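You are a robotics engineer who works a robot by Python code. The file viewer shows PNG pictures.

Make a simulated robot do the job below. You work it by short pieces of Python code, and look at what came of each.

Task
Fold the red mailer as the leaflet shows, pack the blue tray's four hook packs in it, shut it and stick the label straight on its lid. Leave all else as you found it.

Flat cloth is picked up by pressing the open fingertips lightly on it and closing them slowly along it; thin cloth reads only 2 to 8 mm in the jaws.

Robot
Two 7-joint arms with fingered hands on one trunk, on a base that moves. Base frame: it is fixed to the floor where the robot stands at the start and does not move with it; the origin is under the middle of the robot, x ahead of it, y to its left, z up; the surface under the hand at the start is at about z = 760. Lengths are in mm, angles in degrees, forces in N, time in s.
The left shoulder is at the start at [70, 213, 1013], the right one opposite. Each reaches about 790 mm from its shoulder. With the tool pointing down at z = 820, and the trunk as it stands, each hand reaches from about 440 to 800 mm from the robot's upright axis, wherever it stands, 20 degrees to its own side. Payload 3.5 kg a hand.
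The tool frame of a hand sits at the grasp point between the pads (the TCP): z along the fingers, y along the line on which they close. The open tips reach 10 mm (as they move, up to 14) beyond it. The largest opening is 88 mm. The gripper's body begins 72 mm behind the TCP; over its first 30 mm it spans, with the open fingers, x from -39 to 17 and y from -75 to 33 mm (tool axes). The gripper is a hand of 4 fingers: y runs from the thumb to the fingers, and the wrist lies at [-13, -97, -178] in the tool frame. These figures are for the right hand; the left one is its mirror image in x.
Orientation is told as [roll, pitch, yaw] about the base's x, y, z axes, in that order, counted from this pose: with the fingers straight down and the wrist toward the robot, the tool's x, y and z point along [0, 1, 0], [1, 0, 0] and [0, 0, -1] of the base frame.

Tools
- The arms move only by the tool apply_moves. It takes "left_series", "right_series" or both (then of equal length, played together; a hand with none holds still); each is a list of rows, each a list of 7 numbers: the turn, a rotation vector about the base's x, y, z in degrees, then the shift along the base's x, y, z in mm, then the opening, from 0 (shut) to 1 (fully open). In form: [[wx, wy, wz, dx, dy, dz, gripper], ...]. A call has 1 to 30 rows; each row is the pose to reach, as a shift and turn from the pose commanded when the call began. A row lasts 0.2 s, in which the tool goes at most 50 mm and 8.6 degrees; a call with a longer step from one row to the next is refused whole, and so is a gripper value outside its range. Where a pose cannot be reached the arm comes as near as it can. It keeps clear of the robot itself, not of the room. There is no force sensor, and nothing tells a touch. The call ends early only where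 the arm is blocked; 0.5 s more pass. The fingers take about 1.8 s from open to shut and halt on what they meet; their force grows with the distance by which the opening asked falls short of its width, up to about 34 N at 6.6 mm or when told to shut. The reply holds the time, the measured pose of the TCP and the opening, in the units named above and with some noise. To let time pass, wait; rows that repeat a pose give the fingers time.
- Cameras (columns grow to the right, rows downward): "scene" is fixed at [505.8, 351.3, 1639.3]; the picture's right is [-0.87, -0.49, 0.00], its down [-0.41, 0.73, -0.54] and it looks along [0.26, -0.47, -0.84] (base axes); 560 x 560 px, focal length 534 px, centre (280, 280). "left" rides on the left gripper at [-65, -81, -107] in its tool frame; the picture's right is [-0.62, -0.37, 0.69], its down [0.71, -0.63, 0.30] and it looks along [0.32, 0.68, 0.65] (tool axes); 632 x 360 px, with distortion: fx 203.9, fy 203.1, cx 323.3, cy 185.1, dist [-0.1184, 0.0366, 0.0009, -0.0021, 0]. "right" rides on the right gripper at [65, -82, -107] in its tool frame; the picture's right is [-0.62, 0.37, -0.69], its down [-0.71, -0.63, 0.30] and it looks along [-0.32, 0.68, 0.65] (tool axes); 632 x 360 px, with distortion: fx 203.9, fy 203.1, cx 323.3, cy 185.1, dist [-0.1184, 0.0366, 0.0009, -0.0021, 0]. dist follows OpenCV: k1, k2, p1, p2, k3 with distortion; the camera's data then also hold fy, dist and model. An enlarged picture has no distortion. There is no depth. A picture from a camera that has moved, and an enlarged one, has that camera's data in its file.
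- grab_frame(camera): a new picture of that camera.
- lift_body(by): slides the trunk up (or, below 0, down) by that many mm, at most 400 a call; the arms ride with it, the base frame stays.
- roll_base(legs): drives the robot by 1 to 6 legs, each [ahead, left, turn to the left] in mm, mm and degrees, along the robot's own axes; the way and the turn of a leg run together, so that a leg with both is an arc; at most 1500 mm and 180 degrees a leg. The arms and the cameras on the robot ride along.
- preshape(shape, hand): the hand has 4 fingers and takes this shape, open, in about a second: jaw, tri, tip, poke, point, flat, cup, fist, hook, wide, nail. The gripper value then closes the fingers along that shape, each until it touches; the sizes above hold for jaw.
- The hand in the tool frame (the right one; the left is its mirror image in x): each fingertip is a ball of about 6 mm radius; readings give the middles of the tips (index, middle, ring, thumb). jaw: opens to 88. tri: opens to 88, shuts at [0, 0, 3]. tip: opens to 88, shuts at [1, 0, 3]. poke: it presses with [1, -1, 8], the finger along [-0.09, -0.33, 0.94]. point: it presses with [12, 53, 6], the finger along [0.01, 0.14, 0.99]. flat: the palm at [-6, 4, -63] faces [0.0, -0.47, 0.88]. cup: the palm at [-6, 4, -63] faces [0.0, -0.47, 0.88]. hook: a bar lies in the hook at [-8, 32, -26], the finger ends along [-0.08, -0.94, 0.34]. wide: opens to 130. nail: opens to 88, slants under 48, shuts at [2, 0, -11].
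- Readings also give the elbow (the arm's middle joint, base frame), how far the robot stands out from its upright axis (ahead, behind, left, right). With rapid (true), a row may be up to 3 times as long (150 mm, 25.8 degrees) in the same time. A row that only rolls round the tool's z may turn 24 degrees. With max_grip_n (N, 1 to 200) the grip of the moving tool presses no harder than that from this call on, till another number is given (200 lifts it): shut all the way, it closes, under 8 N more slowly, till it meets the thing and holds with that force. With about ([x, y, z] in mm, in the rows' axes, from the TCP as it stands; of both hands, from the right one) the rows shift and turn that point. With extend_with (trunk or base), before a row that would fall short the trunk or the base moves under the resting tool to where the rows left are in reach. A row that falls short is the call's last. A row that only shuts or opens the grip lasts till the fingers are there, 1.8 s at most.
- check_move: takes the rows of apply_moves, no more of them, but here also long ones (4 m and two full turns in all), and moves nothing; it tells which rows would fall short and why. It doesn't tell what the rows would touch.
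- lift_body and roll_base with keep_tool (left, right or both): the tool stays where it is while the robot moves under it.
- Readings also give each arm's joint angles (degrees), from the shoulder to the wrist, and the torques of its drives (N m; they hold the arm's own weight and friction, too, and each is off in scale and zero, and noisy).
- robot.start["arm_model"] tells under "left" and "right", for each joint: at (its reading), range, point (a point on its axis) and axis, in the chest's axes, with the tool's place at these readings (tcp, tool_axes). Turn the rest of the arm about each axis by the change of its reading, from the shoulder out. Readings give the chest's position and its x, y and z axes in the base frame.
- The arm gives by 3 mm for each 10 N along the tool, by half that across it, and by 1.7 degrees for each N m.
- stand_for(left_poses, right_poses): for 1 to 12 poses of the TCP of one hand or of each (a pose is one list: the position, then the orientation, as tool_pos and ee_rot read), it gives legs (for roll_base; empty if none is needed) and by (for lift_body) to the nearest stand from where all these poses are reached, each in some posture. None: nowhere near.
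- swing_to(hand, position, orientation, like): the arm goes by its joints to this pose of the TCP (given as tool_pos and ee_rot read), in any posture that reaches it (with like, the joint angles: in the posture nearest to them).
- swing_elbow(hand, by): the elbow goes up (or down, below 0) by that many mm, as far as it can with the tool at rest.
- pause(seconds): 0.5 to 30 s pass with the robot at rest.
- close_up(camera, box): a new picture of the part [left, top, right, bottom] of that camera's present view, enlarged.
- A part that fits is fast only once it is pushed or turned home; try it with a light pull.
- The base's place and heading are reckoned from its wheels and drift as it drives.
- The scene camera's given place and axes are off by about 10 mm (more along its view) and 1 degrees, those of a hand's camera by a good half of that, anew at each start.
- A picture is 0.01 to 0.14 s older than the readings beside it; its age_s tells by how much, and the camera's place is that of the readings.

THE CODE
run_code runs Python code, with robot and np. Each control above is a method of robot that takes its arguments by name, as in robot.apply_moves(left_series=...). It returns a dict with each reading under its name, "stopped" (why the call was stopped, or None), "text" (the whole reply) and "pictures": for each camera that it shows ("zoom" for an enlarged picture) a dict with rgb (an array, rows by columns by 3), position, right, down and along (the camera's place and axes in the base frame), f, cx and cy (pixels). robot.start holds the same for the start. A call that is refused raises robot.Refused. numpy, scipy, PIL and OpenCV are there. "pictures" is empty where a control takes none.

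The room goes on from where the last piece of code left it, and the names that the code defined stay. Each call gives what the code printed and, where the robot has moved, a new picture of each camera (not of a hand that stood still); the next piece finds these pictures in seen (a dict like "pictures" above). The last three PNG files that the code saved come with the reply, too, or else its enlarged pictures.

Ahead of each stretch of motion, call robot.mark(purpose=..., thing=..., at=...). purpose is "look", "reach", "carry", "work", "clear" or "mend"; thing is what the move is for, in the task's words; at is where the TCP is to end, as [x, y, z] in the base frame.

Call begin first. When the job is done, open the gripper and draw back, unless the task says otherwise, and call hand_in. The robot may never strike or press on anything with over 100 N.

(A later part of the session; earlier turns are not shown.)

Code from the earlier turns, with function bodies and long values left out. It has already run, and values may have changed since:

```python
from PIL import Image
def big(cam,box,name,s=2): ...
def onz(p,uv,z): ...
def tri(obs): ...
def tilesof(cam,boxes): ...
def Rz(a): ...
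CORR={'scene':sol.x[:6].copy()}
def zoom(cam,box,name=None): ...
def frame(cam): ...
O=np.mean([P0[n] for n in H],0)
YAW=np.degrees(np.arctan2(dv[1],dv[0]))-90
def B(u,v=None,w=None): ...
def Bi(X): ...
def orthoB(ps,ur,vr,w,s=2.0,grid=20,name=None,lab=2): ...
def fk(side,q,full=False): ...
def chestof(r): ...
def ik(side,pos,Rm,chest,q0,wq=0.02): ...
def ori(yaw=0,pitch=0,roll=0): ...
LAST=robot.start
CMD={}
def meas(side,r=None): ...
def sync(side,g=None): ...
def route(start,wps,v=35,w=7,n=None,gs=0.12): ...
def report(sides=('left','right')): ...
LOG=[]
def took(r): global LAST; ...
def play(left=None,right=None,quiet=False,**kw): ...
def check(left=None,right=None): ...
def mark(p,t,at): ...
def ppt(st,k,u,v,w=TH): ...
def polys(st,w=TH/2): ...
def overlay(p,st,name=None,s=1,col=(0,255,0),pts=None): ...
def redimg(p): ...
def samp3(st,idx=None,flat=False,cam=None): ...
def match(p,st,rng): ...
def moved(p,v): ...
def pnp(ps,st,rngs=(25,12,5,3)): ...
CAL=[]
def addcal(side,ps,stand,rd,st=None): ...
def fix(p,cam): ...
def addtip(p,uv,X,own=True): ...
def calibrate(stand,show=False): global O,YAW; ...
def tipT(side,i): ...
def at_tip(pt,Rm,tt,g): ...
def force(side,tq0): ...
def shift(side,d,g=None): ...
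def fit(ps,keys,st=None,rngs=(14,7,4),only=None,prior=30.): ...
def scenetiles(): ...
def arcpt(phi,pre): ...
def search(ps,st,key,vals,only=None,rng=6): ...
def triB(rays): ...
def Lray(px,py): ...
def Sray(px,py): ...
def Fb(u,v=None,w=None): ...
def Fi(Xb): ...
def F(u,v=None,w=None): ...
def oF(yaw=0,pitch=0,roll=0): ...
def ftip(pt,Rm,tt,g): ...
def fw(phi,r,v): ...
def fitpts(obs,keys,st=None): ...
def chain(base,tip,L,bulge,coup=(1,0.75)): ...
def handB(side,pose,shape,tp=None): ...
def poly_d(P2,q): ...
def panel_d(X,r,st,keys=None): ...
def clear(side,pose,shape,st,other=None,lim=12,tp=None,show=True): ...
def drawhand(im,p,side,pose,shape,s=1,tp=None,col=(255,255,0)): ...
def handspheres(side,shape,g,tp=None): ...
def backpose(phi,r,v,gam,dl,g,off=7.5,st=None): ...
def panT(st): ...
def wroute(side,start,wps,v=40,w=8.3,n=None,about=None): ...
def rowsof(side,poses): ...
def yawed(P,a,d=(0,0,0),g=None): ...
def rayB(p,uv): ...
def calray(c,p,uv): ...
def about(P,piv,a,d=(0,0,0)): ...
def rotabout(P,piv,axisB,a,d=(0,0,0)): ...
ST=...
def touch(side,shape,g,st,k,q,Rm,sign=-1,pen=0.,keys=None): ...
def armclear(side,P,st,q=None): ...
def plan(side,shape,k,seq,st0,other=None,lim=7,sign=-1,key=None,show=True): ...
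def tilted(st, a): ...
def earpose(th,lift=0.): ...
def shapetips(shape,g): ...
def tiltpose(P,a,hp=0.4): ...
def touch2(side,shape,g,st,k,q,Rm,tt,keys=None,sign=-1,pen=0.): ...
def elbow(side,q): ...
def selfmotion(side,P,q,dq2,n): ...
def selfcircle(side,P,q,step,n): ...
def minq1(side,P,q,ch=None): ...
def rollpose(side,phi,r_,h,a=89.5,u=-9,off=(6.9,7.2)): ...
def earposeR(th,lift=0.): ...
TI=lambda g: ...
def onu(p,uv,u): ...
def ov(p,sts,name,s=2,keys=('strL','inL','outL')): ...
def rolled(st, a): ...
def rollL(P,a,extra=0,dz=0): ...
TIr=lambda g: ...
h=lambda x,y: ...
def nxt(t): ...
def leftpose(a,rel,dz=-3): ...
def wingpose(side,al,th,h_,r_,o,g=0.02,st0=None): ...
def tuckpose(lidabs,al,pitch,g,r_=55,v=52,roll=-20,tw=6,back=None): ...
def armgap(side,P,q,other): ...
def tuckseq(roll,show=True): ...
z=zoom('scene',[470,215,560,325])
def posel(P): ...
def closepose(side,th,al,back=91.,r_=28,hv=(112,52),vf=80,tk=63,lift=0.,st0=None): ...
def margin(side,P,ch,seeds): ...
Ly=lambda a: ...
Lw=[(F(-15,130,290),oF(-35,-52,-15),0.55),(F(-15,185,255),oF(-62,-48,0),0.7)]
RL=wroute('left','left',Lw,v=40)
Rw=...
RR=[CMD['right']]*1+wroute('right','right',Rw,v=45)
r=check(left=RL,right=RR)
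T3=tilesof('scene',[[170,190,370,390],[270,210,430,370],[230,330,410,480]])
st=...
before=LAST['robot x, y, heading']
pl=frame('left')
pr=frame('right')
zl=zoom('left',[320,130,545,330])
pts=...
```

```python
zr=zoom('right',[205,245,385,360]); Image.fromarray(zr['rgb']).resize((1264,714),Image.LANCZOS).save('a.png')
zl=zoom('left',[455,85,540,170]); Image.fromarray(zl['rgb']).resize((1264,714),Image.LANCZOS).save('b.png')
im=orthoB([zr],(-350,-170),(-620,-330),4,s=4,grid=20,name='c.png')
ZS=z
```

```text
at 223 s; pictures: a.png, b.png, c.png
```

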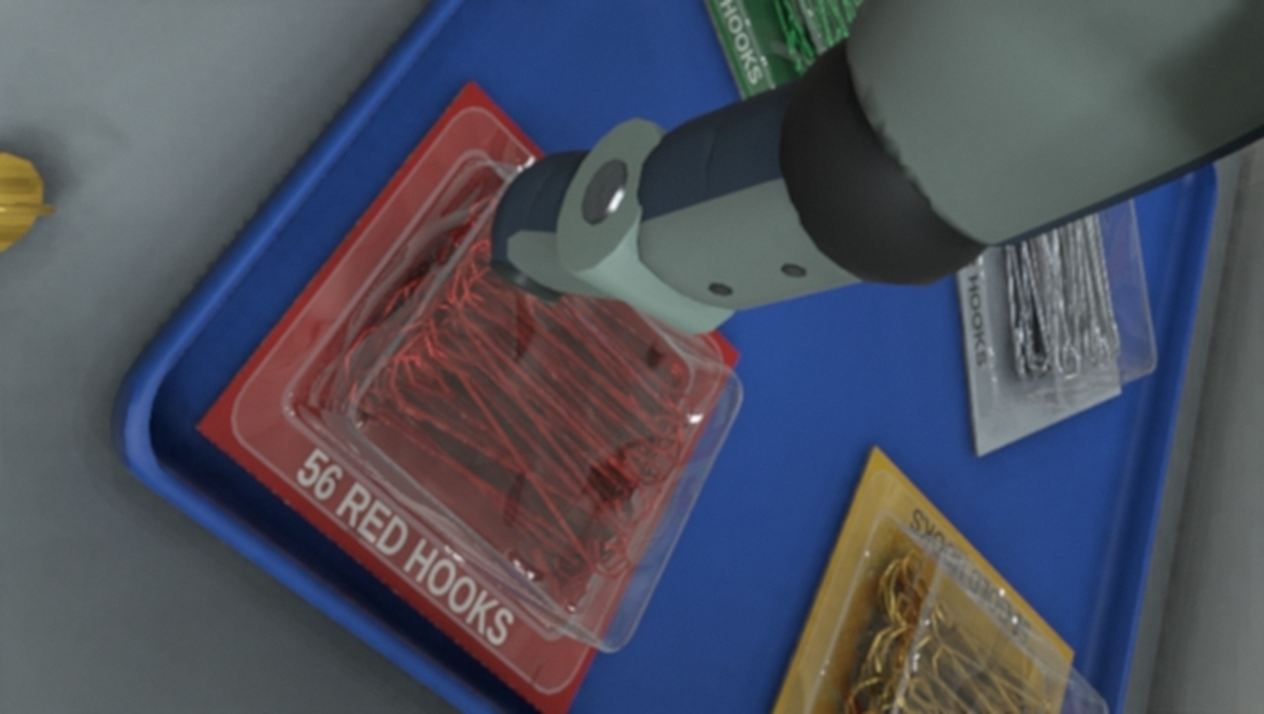

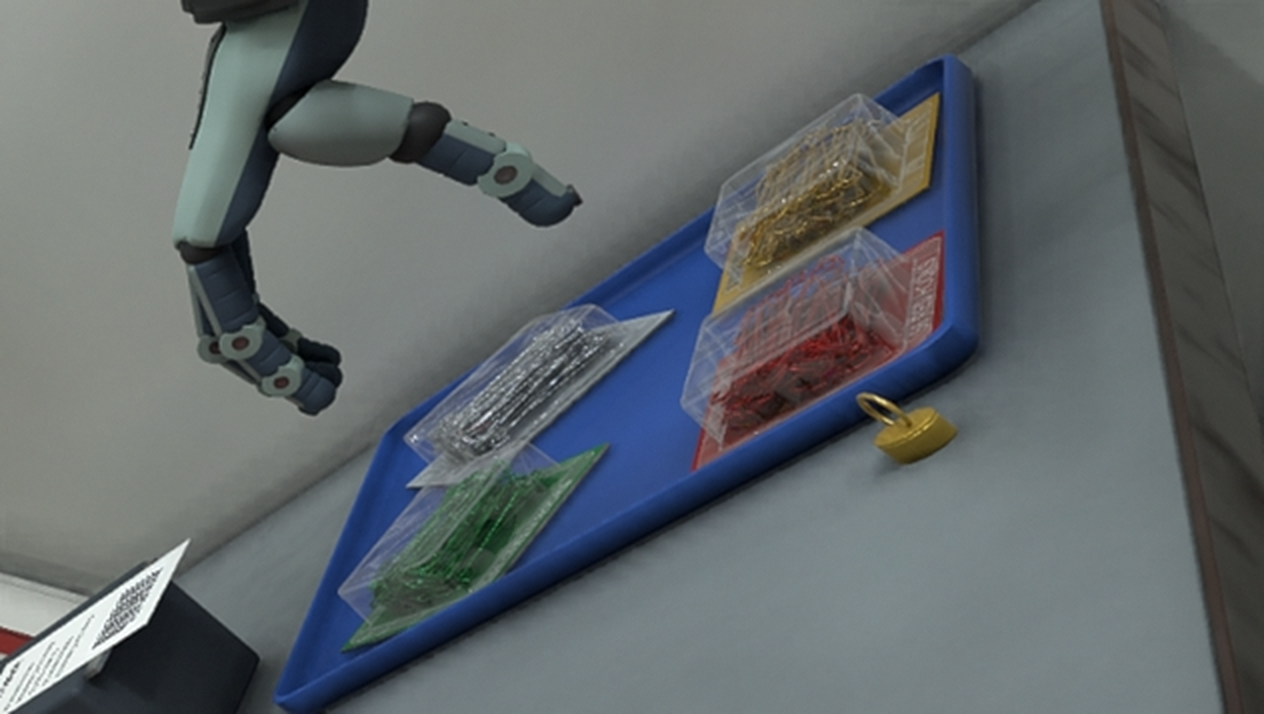

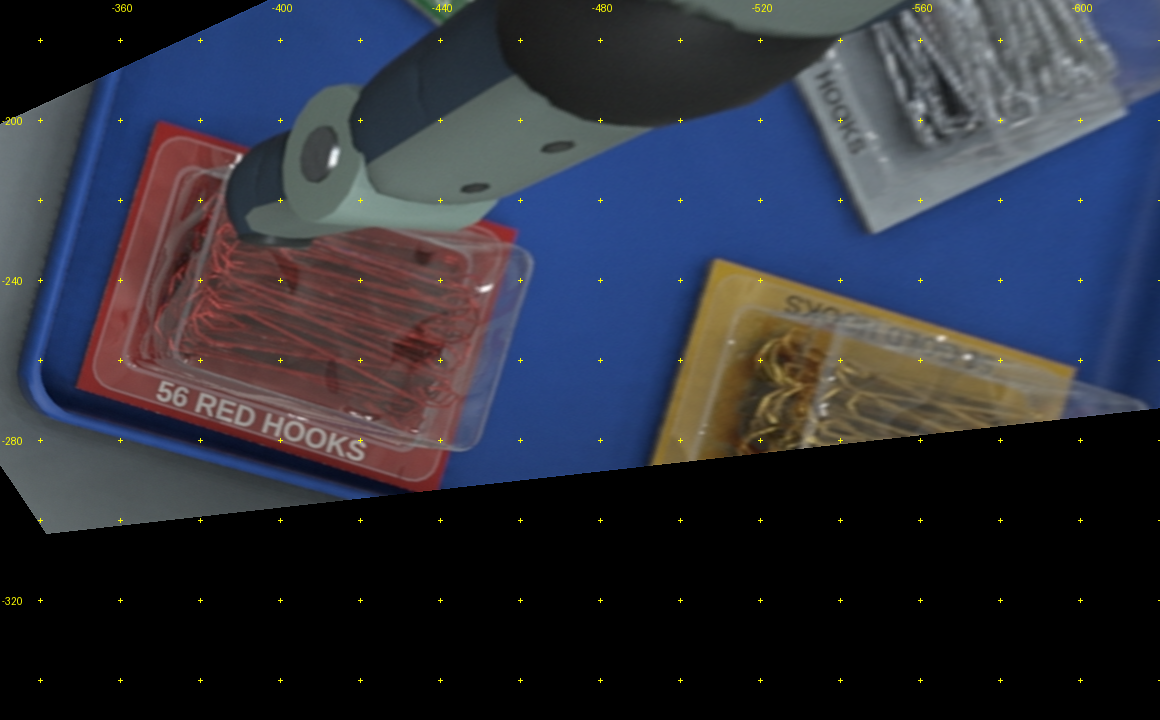

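```python
PK={'red':(-247,-404,-17),'gold':(-282.5,-543,-16.7),'green':(-131,-440,-39.5),'silver':(-171,-558.5,-65)}
def pickpose(n,w=18.5,g=0.85):
    u,v,a=PK[n]; Rm=ori(a); return (B(u,v,w)+Rm[:,0]*4,Rm,g)
def up(P,d,g=None): return (P[0]+np.array([0,0,d]),P[1],P[2] if g is None else g)
def placepose(v,w,g=0.0,u=6,tw=0.,off=(4,0)):
    Rm=oF(tw); return (F(u,v,w)+Rm[:,0]*off[0]+Rm[:,1]*off[1],Rm,g)
def carry(P,Q):
    return [up(P,40,0.),(P[0]+Rz(YAW)@np.array([25,25,85.]),P[1],0.),(F(-48,-190,116),oF(0),0.),(F(-36,Fi(Bi(Q[0]))[1]*0.5-40,114),oF(0),0.),(Q[0]*[1,1,0]+[0,0,762.85+104]+Rz(YAW)@np.array([-8,0,0.]),Q[1],0.)]
P=pickpose('red'); Q=placepose(49,17.5)
A=route('right',[up(P,55),P],v=30)
Cy=wroute('right',up(P,0,0.),carry(P,Q),v=42)
r=check(right=A+[(p[0],p[1],0.85) for p in Cy]+[up(Q,0,0.85)])
for b in Cy+[up(Q,0,0.75)]:
    Db=clear('right',(b[0],b[1],max(b[2],0.55)),'jaw',ST,show=False); print({k:round(float(v.min())) for k,v in Db.items() if v.min()<20 and k!='packs'},end=' ')
assert 'short' not in r['text']
mark('reach','red hook pack',P[0])
play(right=A)
big('right',[200,120,420,330],'a.png',s=2)
```

```text
every row is in reach
right fingertips at the last pose, as now bent (base frame): [[697.0, 66.0, 777.0], [692.0, 53.0, 777.0], [688.0, 39.0, 780.0], [616.0, 86.0, 778.0]]
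{} {} {} {} {} {} {} {} {} {} {} {} {} {'floor': 7, 'back': 19, 'table': 8} right jaw box [-247.  -399.2   19. ] err [-1.2  0.9  0.5] rot [-0.   0.2  0.1] w 73.2 q [131. 111.  48. 120.  59.  29. -71.]
   tips tool [[4.5, 42.7, 3.3], [-9.2, 42.5, 3.3], [-22.0, 44.3, -0.2], [0.4, -44.3, 1.9]] box [[-204.8, -407.3, 15.6], [-209.0, -420.4, 15.6], [-211.0, -433.2, 19.1], [-289.3, -386.0, 17.3]]
   tq [3.03, -7.47, 5.95, 1.16, -0.61, 0.06, 0.07]
at 225 s; pictures: scene, right, a.png
```

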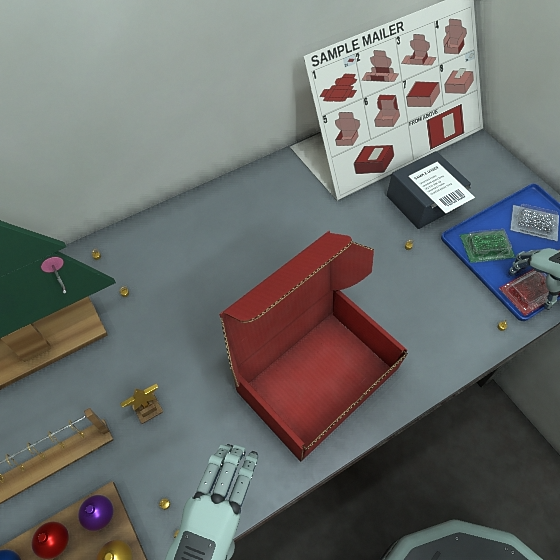

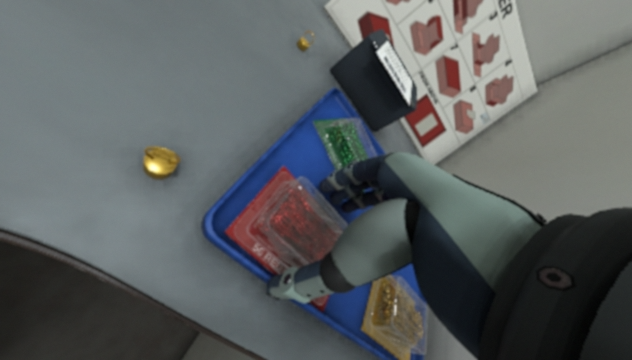

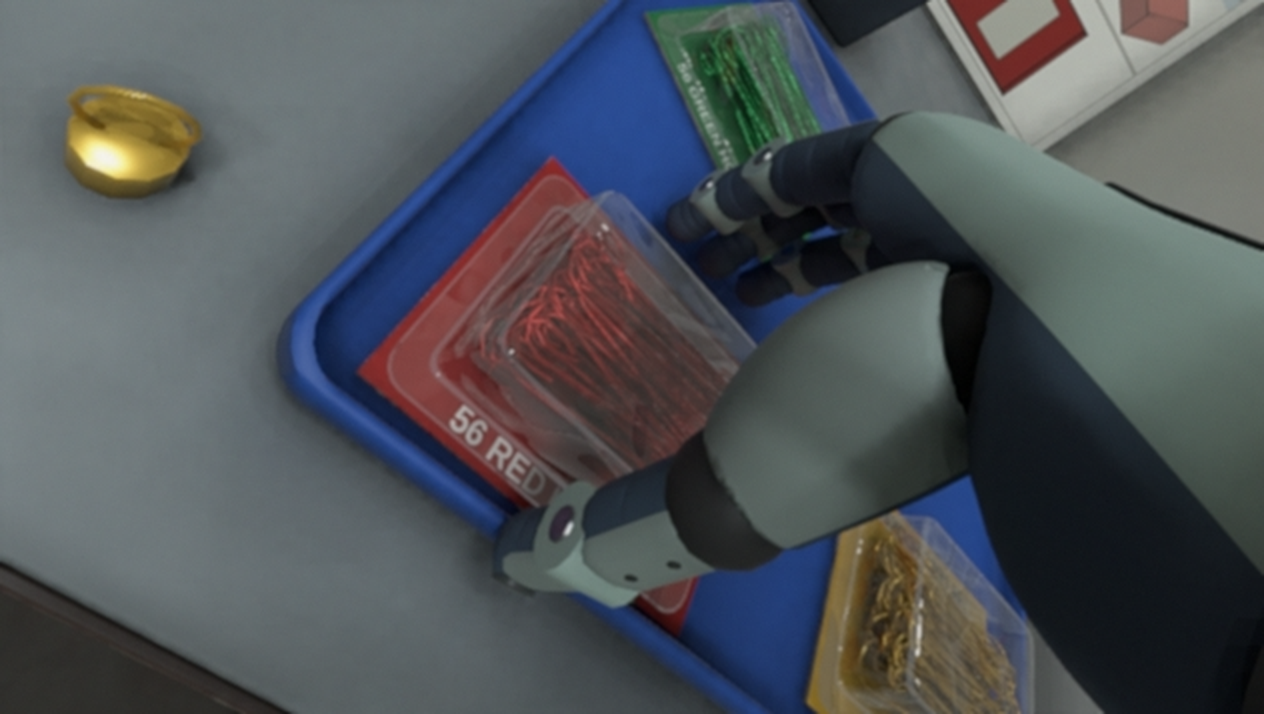

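```python
a=robot.grab_frame(camera='scene')['pictures']['scene']; Image.fromarray(a['rgb']).resize((1120,1120),Image.LANCZOS).save('s.png')
b=robot.grab_frame(camera='right')['pictures']['right']; Image.fromarray(b['rgb']).resize((1264,720),Image.LANCZOS).save('r.png')
report()
```

```text
left jaw box [-141.9  248.   257. ] err [-0.5  1.5  1.6] rot [ 0.  -0.  -0.1] w 60.8 q [120.  80.  55. 113.  -3. -34. -90.]
   tips tool [[-4.6, 37.8, 4.2], [10.0, 36.5, 2.9], [22.8, 36.6, 0.0], [0.3, -37.8, 1.6]] box [[-134.5, 220.2, 282.4], [-121.9, 227.8, 282.2], [-111.0, 234.9, 284.1], [-151.5, 270.1, 227.9]]
   tq [5.94, -3.89, 7.51, 0.34, -1.56, -0.08, 0.11]
right jaw box [-247.  -399.2   19. ] err [-1.2  0.9  0.5] rot [-0.   0.2  0.1] w 73.2 q [131. 111.  48. 120.  59.  29. -71.]
   tips tool [[4.5, 42.7, 3.3], [-9.2, 42.5, 3.3], [-22.0, 44.3, -0.2], [0.4, -44.3, 1.9]] box [[-204.8, -407.3, 15.6], [-209.0, -420.4, 15.6], [-211.0, -433.2, 19.1], [-289.3, -386.0, 17.3]]
   tq [3.03, -7.47, 5.95, 1.16, -0.61, 0.06, 0.07]
at 225 s; pictures: s.png, r.png
```

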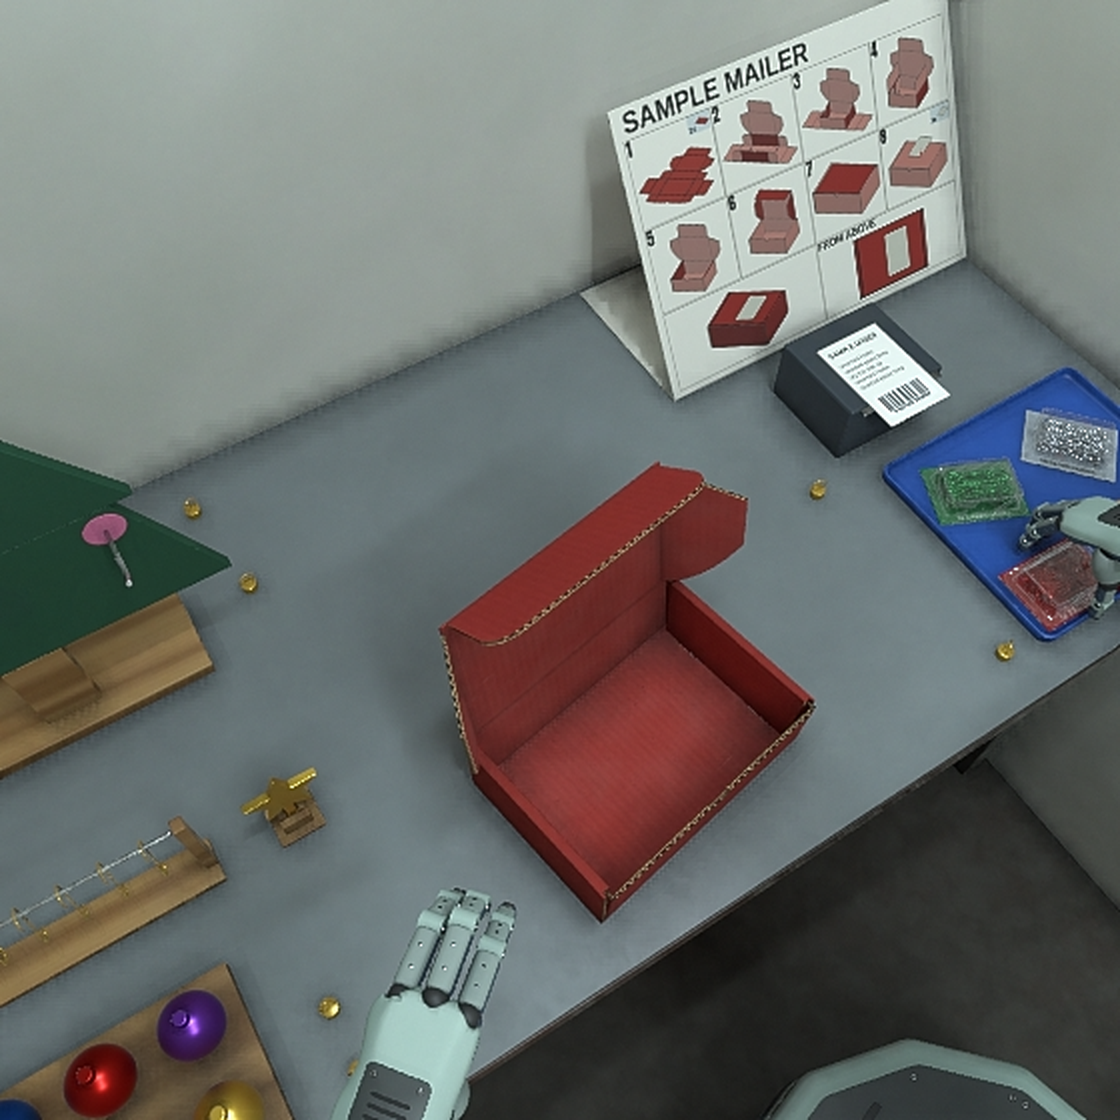

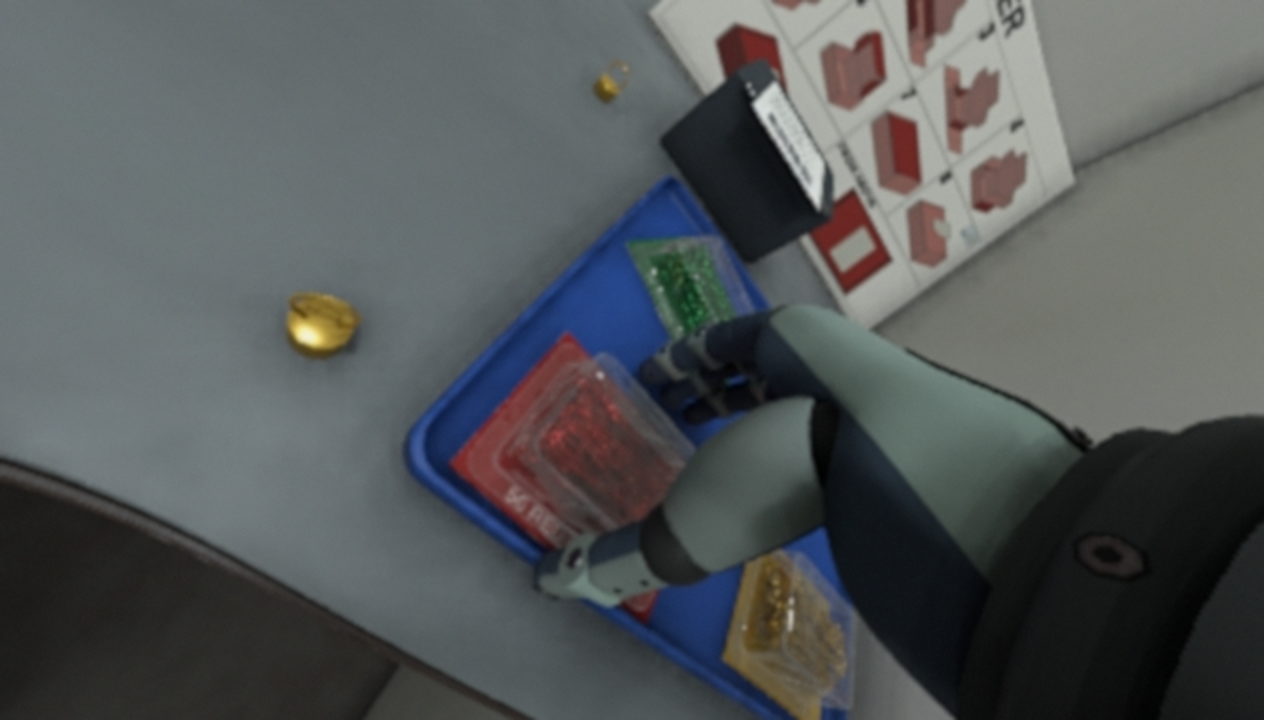

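```python
p1=big('right',[190,150,370,330],'z1.png',2)
p2=big('scene',[470,230,560,330],'z2.png',2)
print(p1['rgb'].shape,p2['rgb'].shape)
```

```text
(357, 632, 3) (560, 560, 3)
at 225 s; pictures: z1.png, z2.png
```

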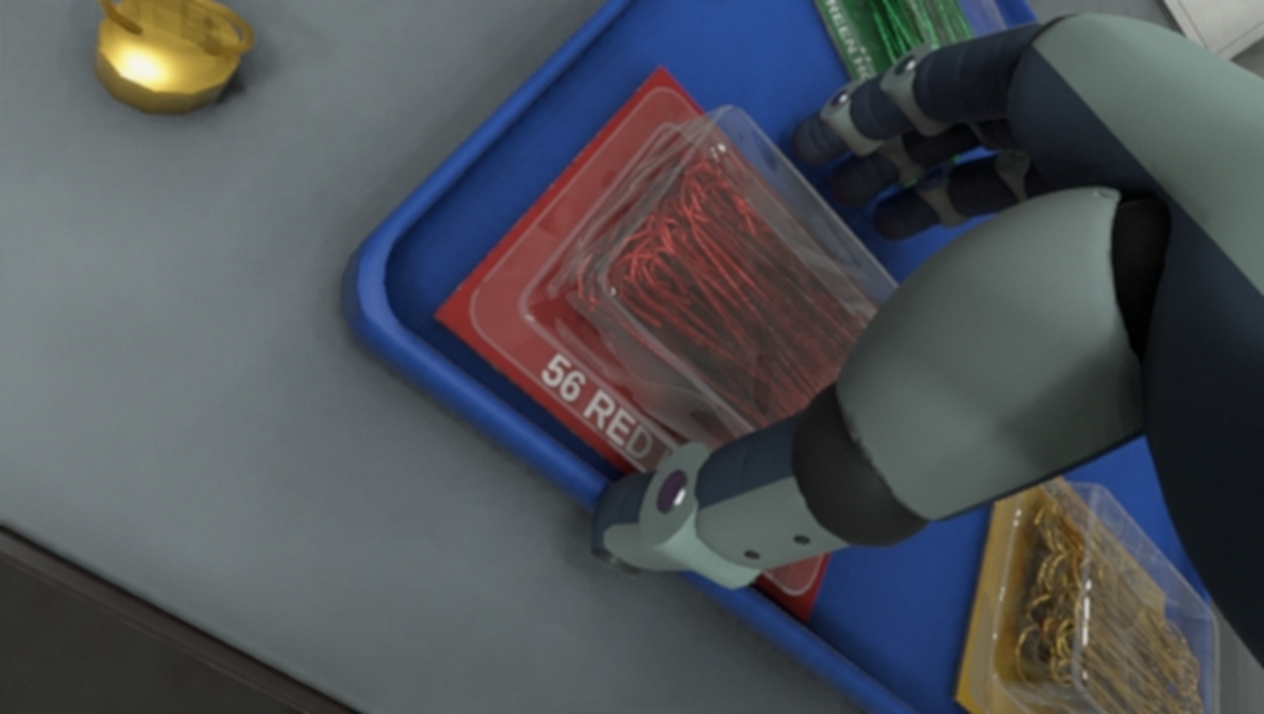

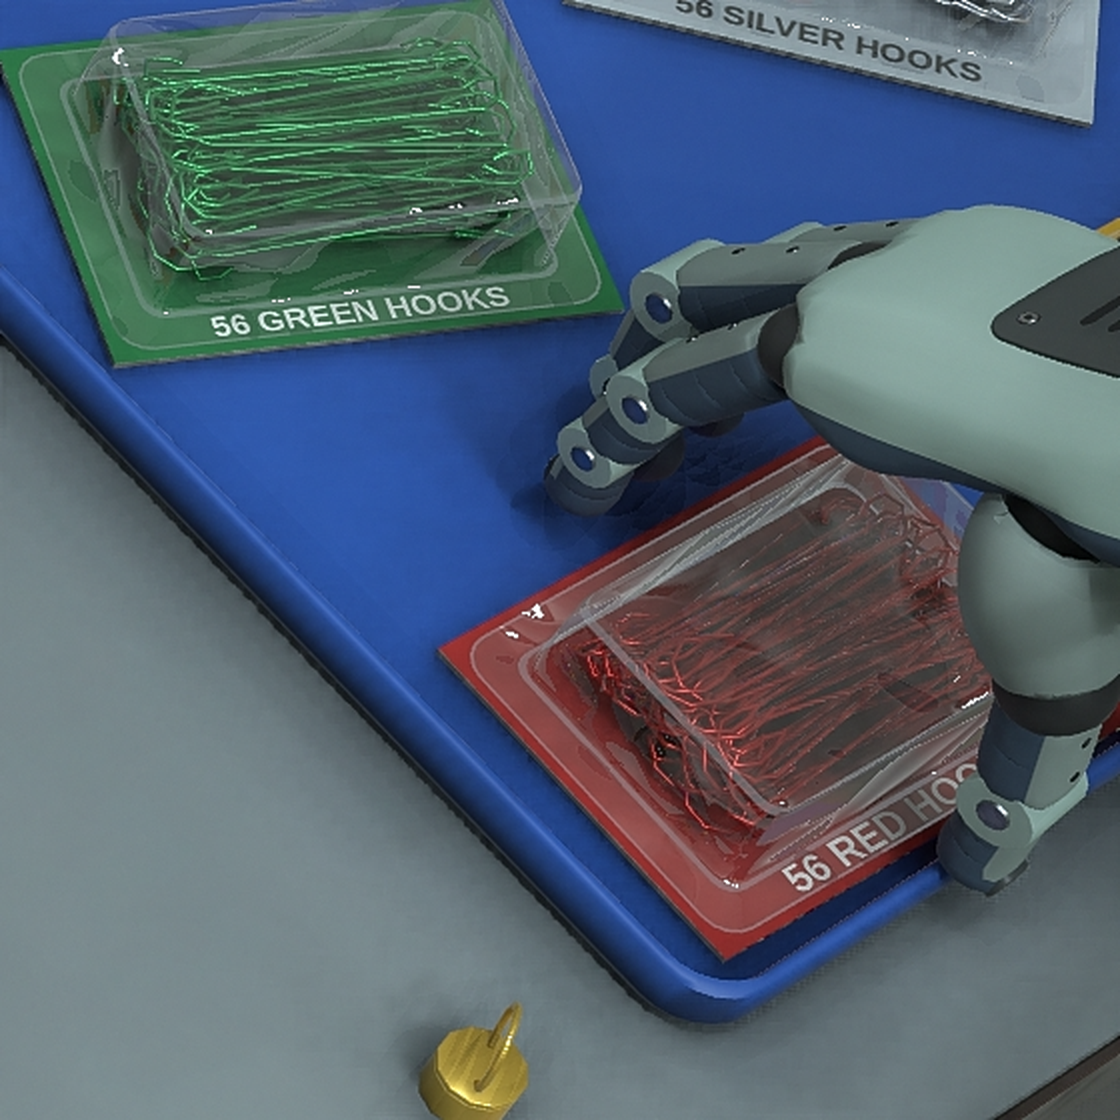

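```python
P=pickpose('red')
mark('reach','red hook pack',P[0])
P1=up(P,1.5,0.0)
r=play(right=[up(P,1.5,0.73),P1,P1,P1,P1],max_grip_n=10)
p1=big('right',[190,150,370,330],'z1.png',2)
```

```text
right jaw box [-246.9 -400.1   19.2] err [-1.1  0.1 -0.8] rot [0.1 0.3 0.3] w 43.7 q [131. 110.  48. 120.  59.  29. -71.]
   tips tool [[4.9, 26.2, 3.2], [-8.9, 26.9, 3.4], [-23.0, 26.6, -0.7], [0.7, -31.2, 2.0]] box [[-220.4, -402.9, 15.9], [-223.7, -416.3, 15.7], [-228.0, -429.7, 19.8], [-276.6, -390.4, 17.4]]
   tq [3.79, -7.7, 6.41, 1.51, -0.84, 0.14, 0.09]
at 227 s; pictures: scene, right, z1.png
```

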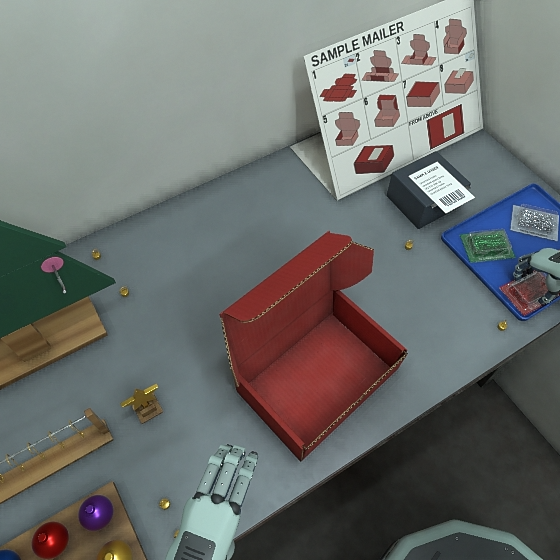

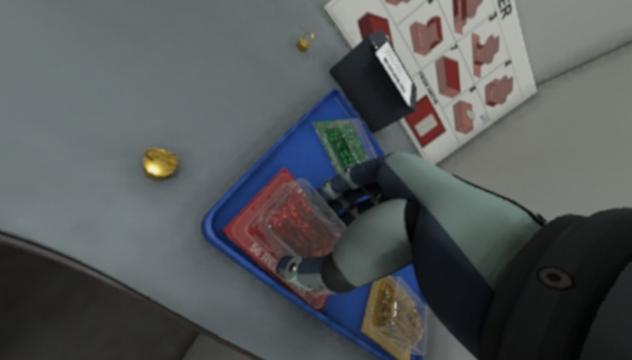

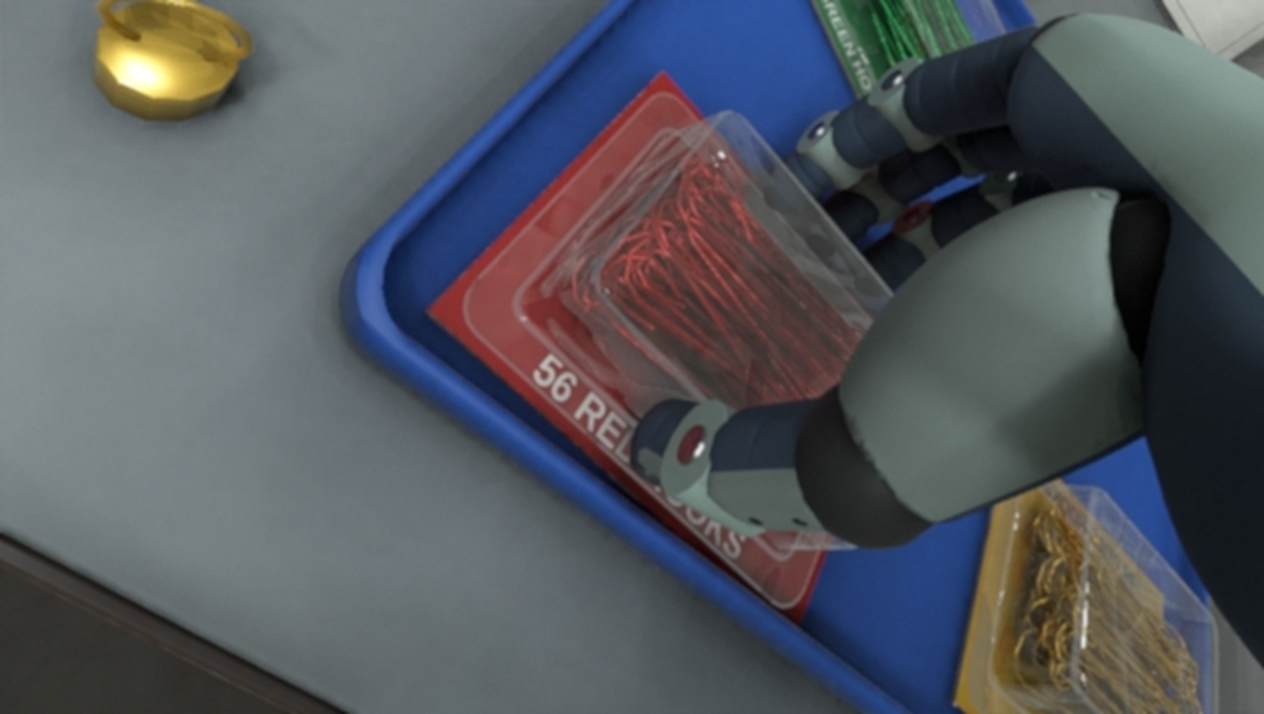

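```python
Q=placepose(49,17.5)
Cy=route('right',carry(P,Q),v=38)
print(len(Cy))
r=check(right=Cy)
```

```text
15
every row is in reach
right fingertips at the last pose, as now bent (base frame): [[675.0, 72.0, 864.0], [671.0, 58.0, 864.0], [666.0, 45.0, 867.0], [619.0, 85.0, 865.0]]
at 227 s; pictures: scene
```

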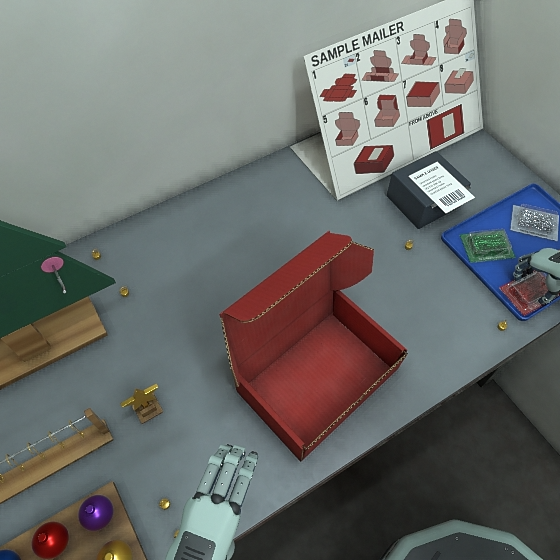

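```python
for q in Cy[5::2]: clear('right',(q[0],q[1],0.5),'jaw',ST,other=(CMD['left'],'jaw'),lim=25)
mark('carry','red hook pack',Q[0])
r=play(right=[up(P,10,0.)]+Cy)
p1=big('right',[150,100,470,340],'z1.png',2)
p2=big('scene',[230,280,420,470],'z2.png',2)
```

```text
right 
    right 
    right 
    right 
    right 
right jaw box [-67.  60. 105.] err [0.7 1.7 1. ] rot [ 0.2 -0.   0. ] w 43.3 q [113.   3.  66.  89.  67.  14.  -1.]
   tips tool [[4.9, 26.2, 3.2], [-8.9, 26.9, 3.4], [-22.7, 26.7, -0.5], [-0.6, -30.3, 2.7]] box [[-40.5, 62.8, 101.9], [-40.9, 49.0, 101.6], [-42.2, 35.3, 105.5], [-97.3, 61.7, 102.3]]
   tq [14.98, 1.79, 5.27, -1.94, -0.15, 0.57, 0.15]
at 230 s; pictures: scene, right, z1.png, z2.png
```

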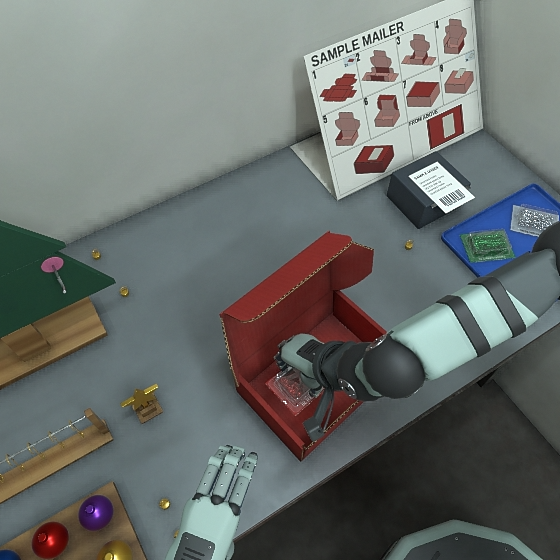

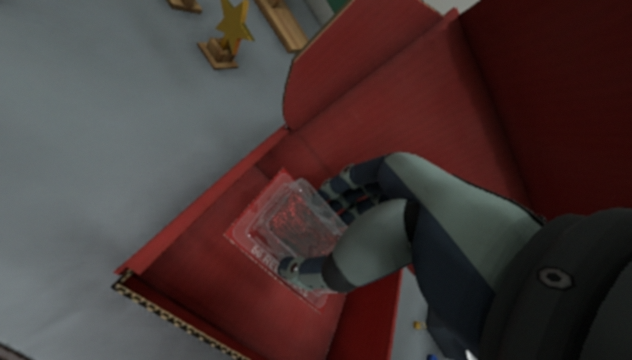

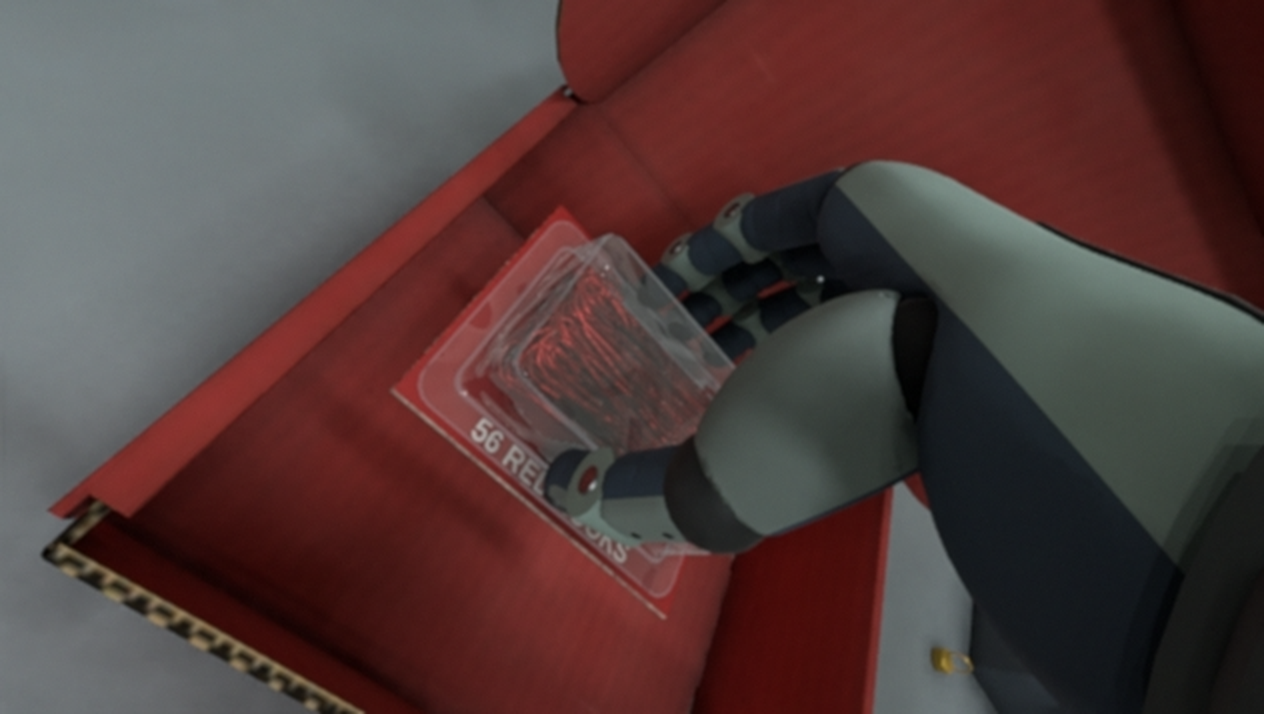

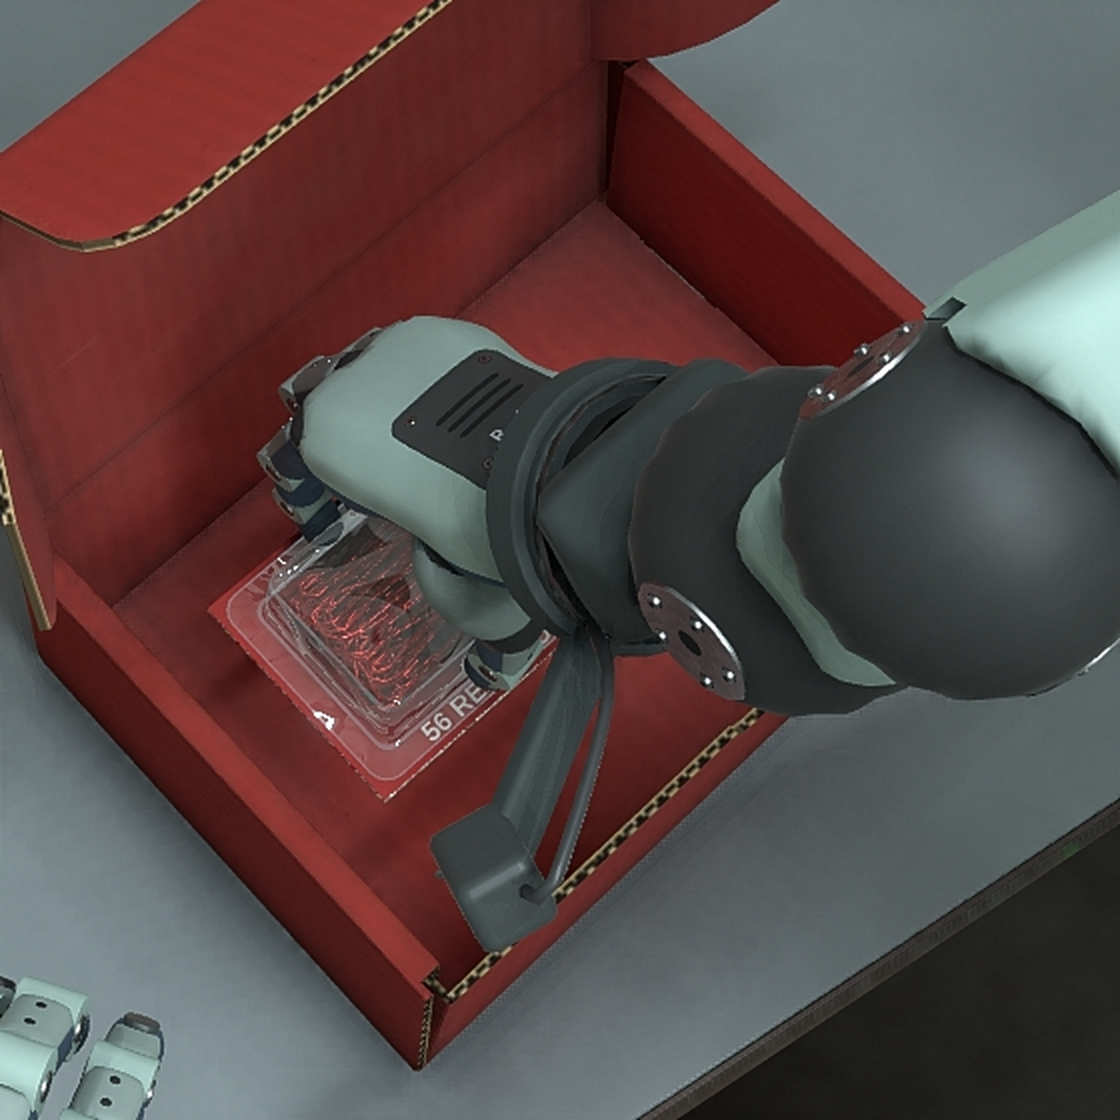

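```python
for a,b in (((390,390),(385,800)),((560,207),(207,607))):
    X,e=tri([(p1,h(*a)),(p2,h(*b))]); print(Fi(Bi(X)).round(1),np.round(e,1))
for a in ((390,390),(560,207),(664,618)):
    print(Fi(Bi(onz(p1,h(*a),762.85+89.5))).round(1))
print(Fi(Bi(meas('right')[0])))
```

```text
[-41.7  98.3 106.8] [1.1 1.1]
[31.8 93.9 90. ] [1.3 1.3]
[-36.8  96.3  89.5]
[31.9 95.1 89.5]
[-37.6   4.5  89.5]
[ -1.37  54.1  105.05]
at 230 s; pictures: none, as the robot has not moved
```

```python
Q=placepose(49,17.0)
Dn=route('right',[up(Q,45),up(Q,12)],v=32)+[up(Q,4),Q]
def backto(Q,P,g0=0.66):
    vq=Fi(Bi(Q[0]))[1]
    return [(Q[0]*[1,1,0]+[0,0,762.85+75],Q[1],g0),(F(-20,vq*0.6-25,110),oF(0),0.75),(F(-48,-190,112),oF(0),0.8),(P[0]+Rz(YAW)@np.array([15,35,75.]),P[1],P[2]),up(P,35),up(P,8)]
P=pickpose('gold',w=19.5,g=0.82)
Bk=route((Q[0],Q[1],0.66),backto(Q,P),v=40)+[P]
print(len(Dn),len(Bk))
check(right=Dn+Bk)
for q in [Q]+Bk[:7]: clear('right',(q[0],q[1],max(q[2],0.66)),'jaw',ST,lim=15)
```

```text
5 20
every row is in reach
right fingertips at the last pose, as now bent (base frame): [[334.0, -470.0, 779.0], [327.0, -482.0, 779.0], [320.0, -494.0, 782.0], [281.0, -446.0, 779.0]]
    right floor:tip1 6,tip0 6,tip3 6,tip2 9 | table:tip1 8,tip0 8,tip3 8,tip2 11
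    right 
    right 
    right 
    right 
    right 
    right 
    right
at 230 s; pictures: scene
```

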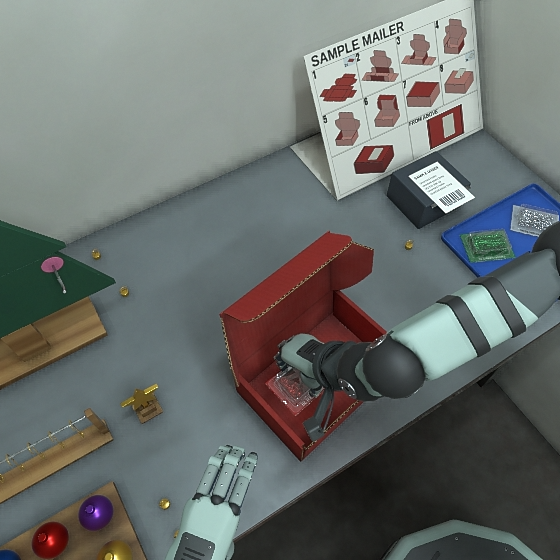

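```python
sc=seen['scene']
for px in ((968,258),(1118,383)):
    X=onz(sc,h(*px),762.85); print(X.round(0),Bi(X).round(0))
for L in LOG[-4:]:
    print(L.get('right_elbow'),L.get('right_joint angles'))
print([k for k in LAST.keys()])
```

```text
[ 568. -747.  763.] [  34. -760.   -0.]
[ 364. -635.  763.] [-189. -696.   -0.]
[98.9, -318.2, 1090.8] [147.3, 87.1, 44.4, 122.3, 73.6, 16.4, -46.6]
[16.3, -292.5, 1010.4] [131.1, 110.6, 48.0, 120.4, 59.0, 29.3, -71.3]
[16.3, -292.5, 1010.4] [131.2, 110.5, 48.1, 120.4, 59.1, 29.2, -71.2]
[401.7, -79.4, 1177.8] [113.1, 3.3, 65.5, 88.7, 66.8, 13.6, -0.6]
['stopped', 'text', 't', 'left_tool_pos', 'left_ee_rot', 'left_width', 'left_shape', 'left_fingertips', 'left_joint angles', 'left_joint torques', 'left_elbow', 'right_tool_pos', 'right_ee_rot', 'right_width', 'right_shape', 'right_fingertips', 'right_joint angles', 'right_joint torques', 'right_elbow', "right joints allow a turn about the tool's z of", 'trunk travel left (down, up)', 'robot x, y, heading', 'stands out', 'chest position', 'chest axes', 'pictures']
at 230 s; pictures: none, as the robot has not moved
```

```python
W=[onz(sc,h(*px),0) for px in ((990,768),(1118,900))]; print(np.round(W))
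d=W[1]-W[0]; d/=np.linalg.norm(d); print(np.degrees(np.arctan2(d[1],d[0])))
E0=np.array([568,-747,0.]); nrm=Rz(-28.8)@np.array([0,1,0.])
print([(w-E0)@nrm for w in W])
ch=chestof(LAST); print(ch)
q0=np.array([131.2,110.5,48.1,120.4,59.1,29.2,-71.2])
for n in PK:
    Pn=pickpose(n)
    for seed in (q0,np.array([147.3,87.1,44.4,122.3,73.6,16.4,-46.6]),np.array([100,60,66,110,66,13,-30.])):
        q,e=ik('right',Pn[0],Pn[1],ch,seed); pts=ch[0]+fk('right',q,True)[2]@ch[1].T
        print(n,q.round(),round(e,1),'elbow',pts[3].round(),'wall dist elbow %.0f wrist %.0f'%((pts[3]-E0)@nrm,(pts[5]-E0)@nrm))
```

```text
[[ 217. -556.    0.]
 [ -16. -444.    0.]]
154.46551342615612
[np.float64(-1.3765772699538656), np.float64(-16.0582367705859)]
(array([ 113.4,  199.6, 1072.8]), array([[ 0.97,  0.22,  0.  ],
       [-0.22,  0.97,  0.  ],
       [-0.  , -0.  ,  1.  ]]))
red [131. 110.  48. 120.  59.  29. -71.] 0.0 elbow [  19. -289. 1005.] wall dist elbow 137 wrist 257
red [137. 112.  46. 120.  62.  30. -72.] 0.0 elbow [  20. -286.  992.] wall dist elbow 140 wrist 257
red [ 99. 104.  70. 121.  47.  26. -67.] 0.0 elbow [  23. -299. 1056.] wall dist elbow 130 wrist 257
gold [128. 115.  60.  94.  58.  12. -99.] 0.0 elbow [  -3. -277.  999.] wall dist elbow 137 wrist 113
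gold [ 131.  116.   59.   93.   60.   13. -100.] 0.0 elbow [  -1. -276.  992.] wall dist elbow 139 wrist 113
gold [ 95. 110.  74.  96.  42.   4. -90.] 0.0 elbow [  -5. -286. 1059.] wall dist elbow 128 wrist 113
green [112.  73.  51.  95.  51.  27. -35.] 0.0 elbow [ 173. -316. 1096.] wall dist elbow 188 wrist 292
green [119.  71.  40.  95.  48.  25. -32.] 0.0 elbow [ 179. -313. 1110.] wall dist elbow 192 wrist 292
green [102.  75.  64.  94.  54.  29. -37.] 0.0 elbow [ 168. -317. 1082.] wall dist elbow 184 wrist 292
silver [110.  74.  51.  76.  57.  24. -25.] 0.0 elbow [ 167. -317. 1091.] wall dist elbow 184 wrist 204
silver [117.  72.  39.  77.  54.  21. -22.] 0.0 elbow [ 173. -315. 1103.] wall dist elbow 188 wrist 204
silver [102.  76.  63.  76.  59.  27. -28.] 0.0 elbow [ 163. -318. 1080.] wall dist elbow 181 wrist 204
at 230 s; pictures: none, as the robot has not moved
```

```python
Q=placepose(49,18.0)
Dn=route('right',[up(Q,45),up(Q,12)],v=32)+[up(Q,4),Q]
mark('carry','red hook pack',Q[0])
play(right=Dn+[up(Q,0,0.66)])
P=pickpose('gold',w=20,g=0.82)
Bk=route('right',backto(Q,P)[:-1],v=40)
mark('reach','gold hook pack',P[0])
play(right=Bk)
p1=big('right',[150,100,470,340],'z1.png',2)
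p2=big('scene',[230,280,420,470],'z2.png',2)
```

```text
right jaw box [-60.3  59.6  17.7] err [-0.5  1.2 -0.3] rot [ 0.1 -0.   0.1] w 58.6 q [103.   1.  59.  84.  59.  21.  -2.]
   tips tool [[6.1, 33.9, 3.0], [-8.5, 35.4, 2.8], [-22.6, 34.9, 1.7], [0.2, -36.2, 2.7]] box [[-26.0, 63.1, 14.8], [-25.6, 48.4, 14.9], [-27.2, 34.4, 16.0], [-96.4, 62.5, 15.0]]
   tq [14.83, 1.29, 5.15, -1.39, -0.12, 0.51, 0.13]
right jaw box [-281.5 -538.1   54.7] err [-0.1  1.1 -0.3] rot [0.  0.1 0.1] w 71.9 q [127. 114.  68.  96.  66.  12. -96.]
   tips tool [[5.2, 41.2, 4.0], [-9.5, 41.0, 2.9], [-22.6, 41.9, 1.0], [0.4, -43.0, 2.3]] box [[-240.5, -544.8, 50.7], [-244.9, -558.9, 51.8], [-247.8, -571.7, 53.7], [-322.6, -525.4, 52.5]]
   tq [2.48, -9.48, 6.88, 1.42, -0.89, -0.14, 0.07]
at 238 s; pictures: scene, right, z1.png, z2.png
```

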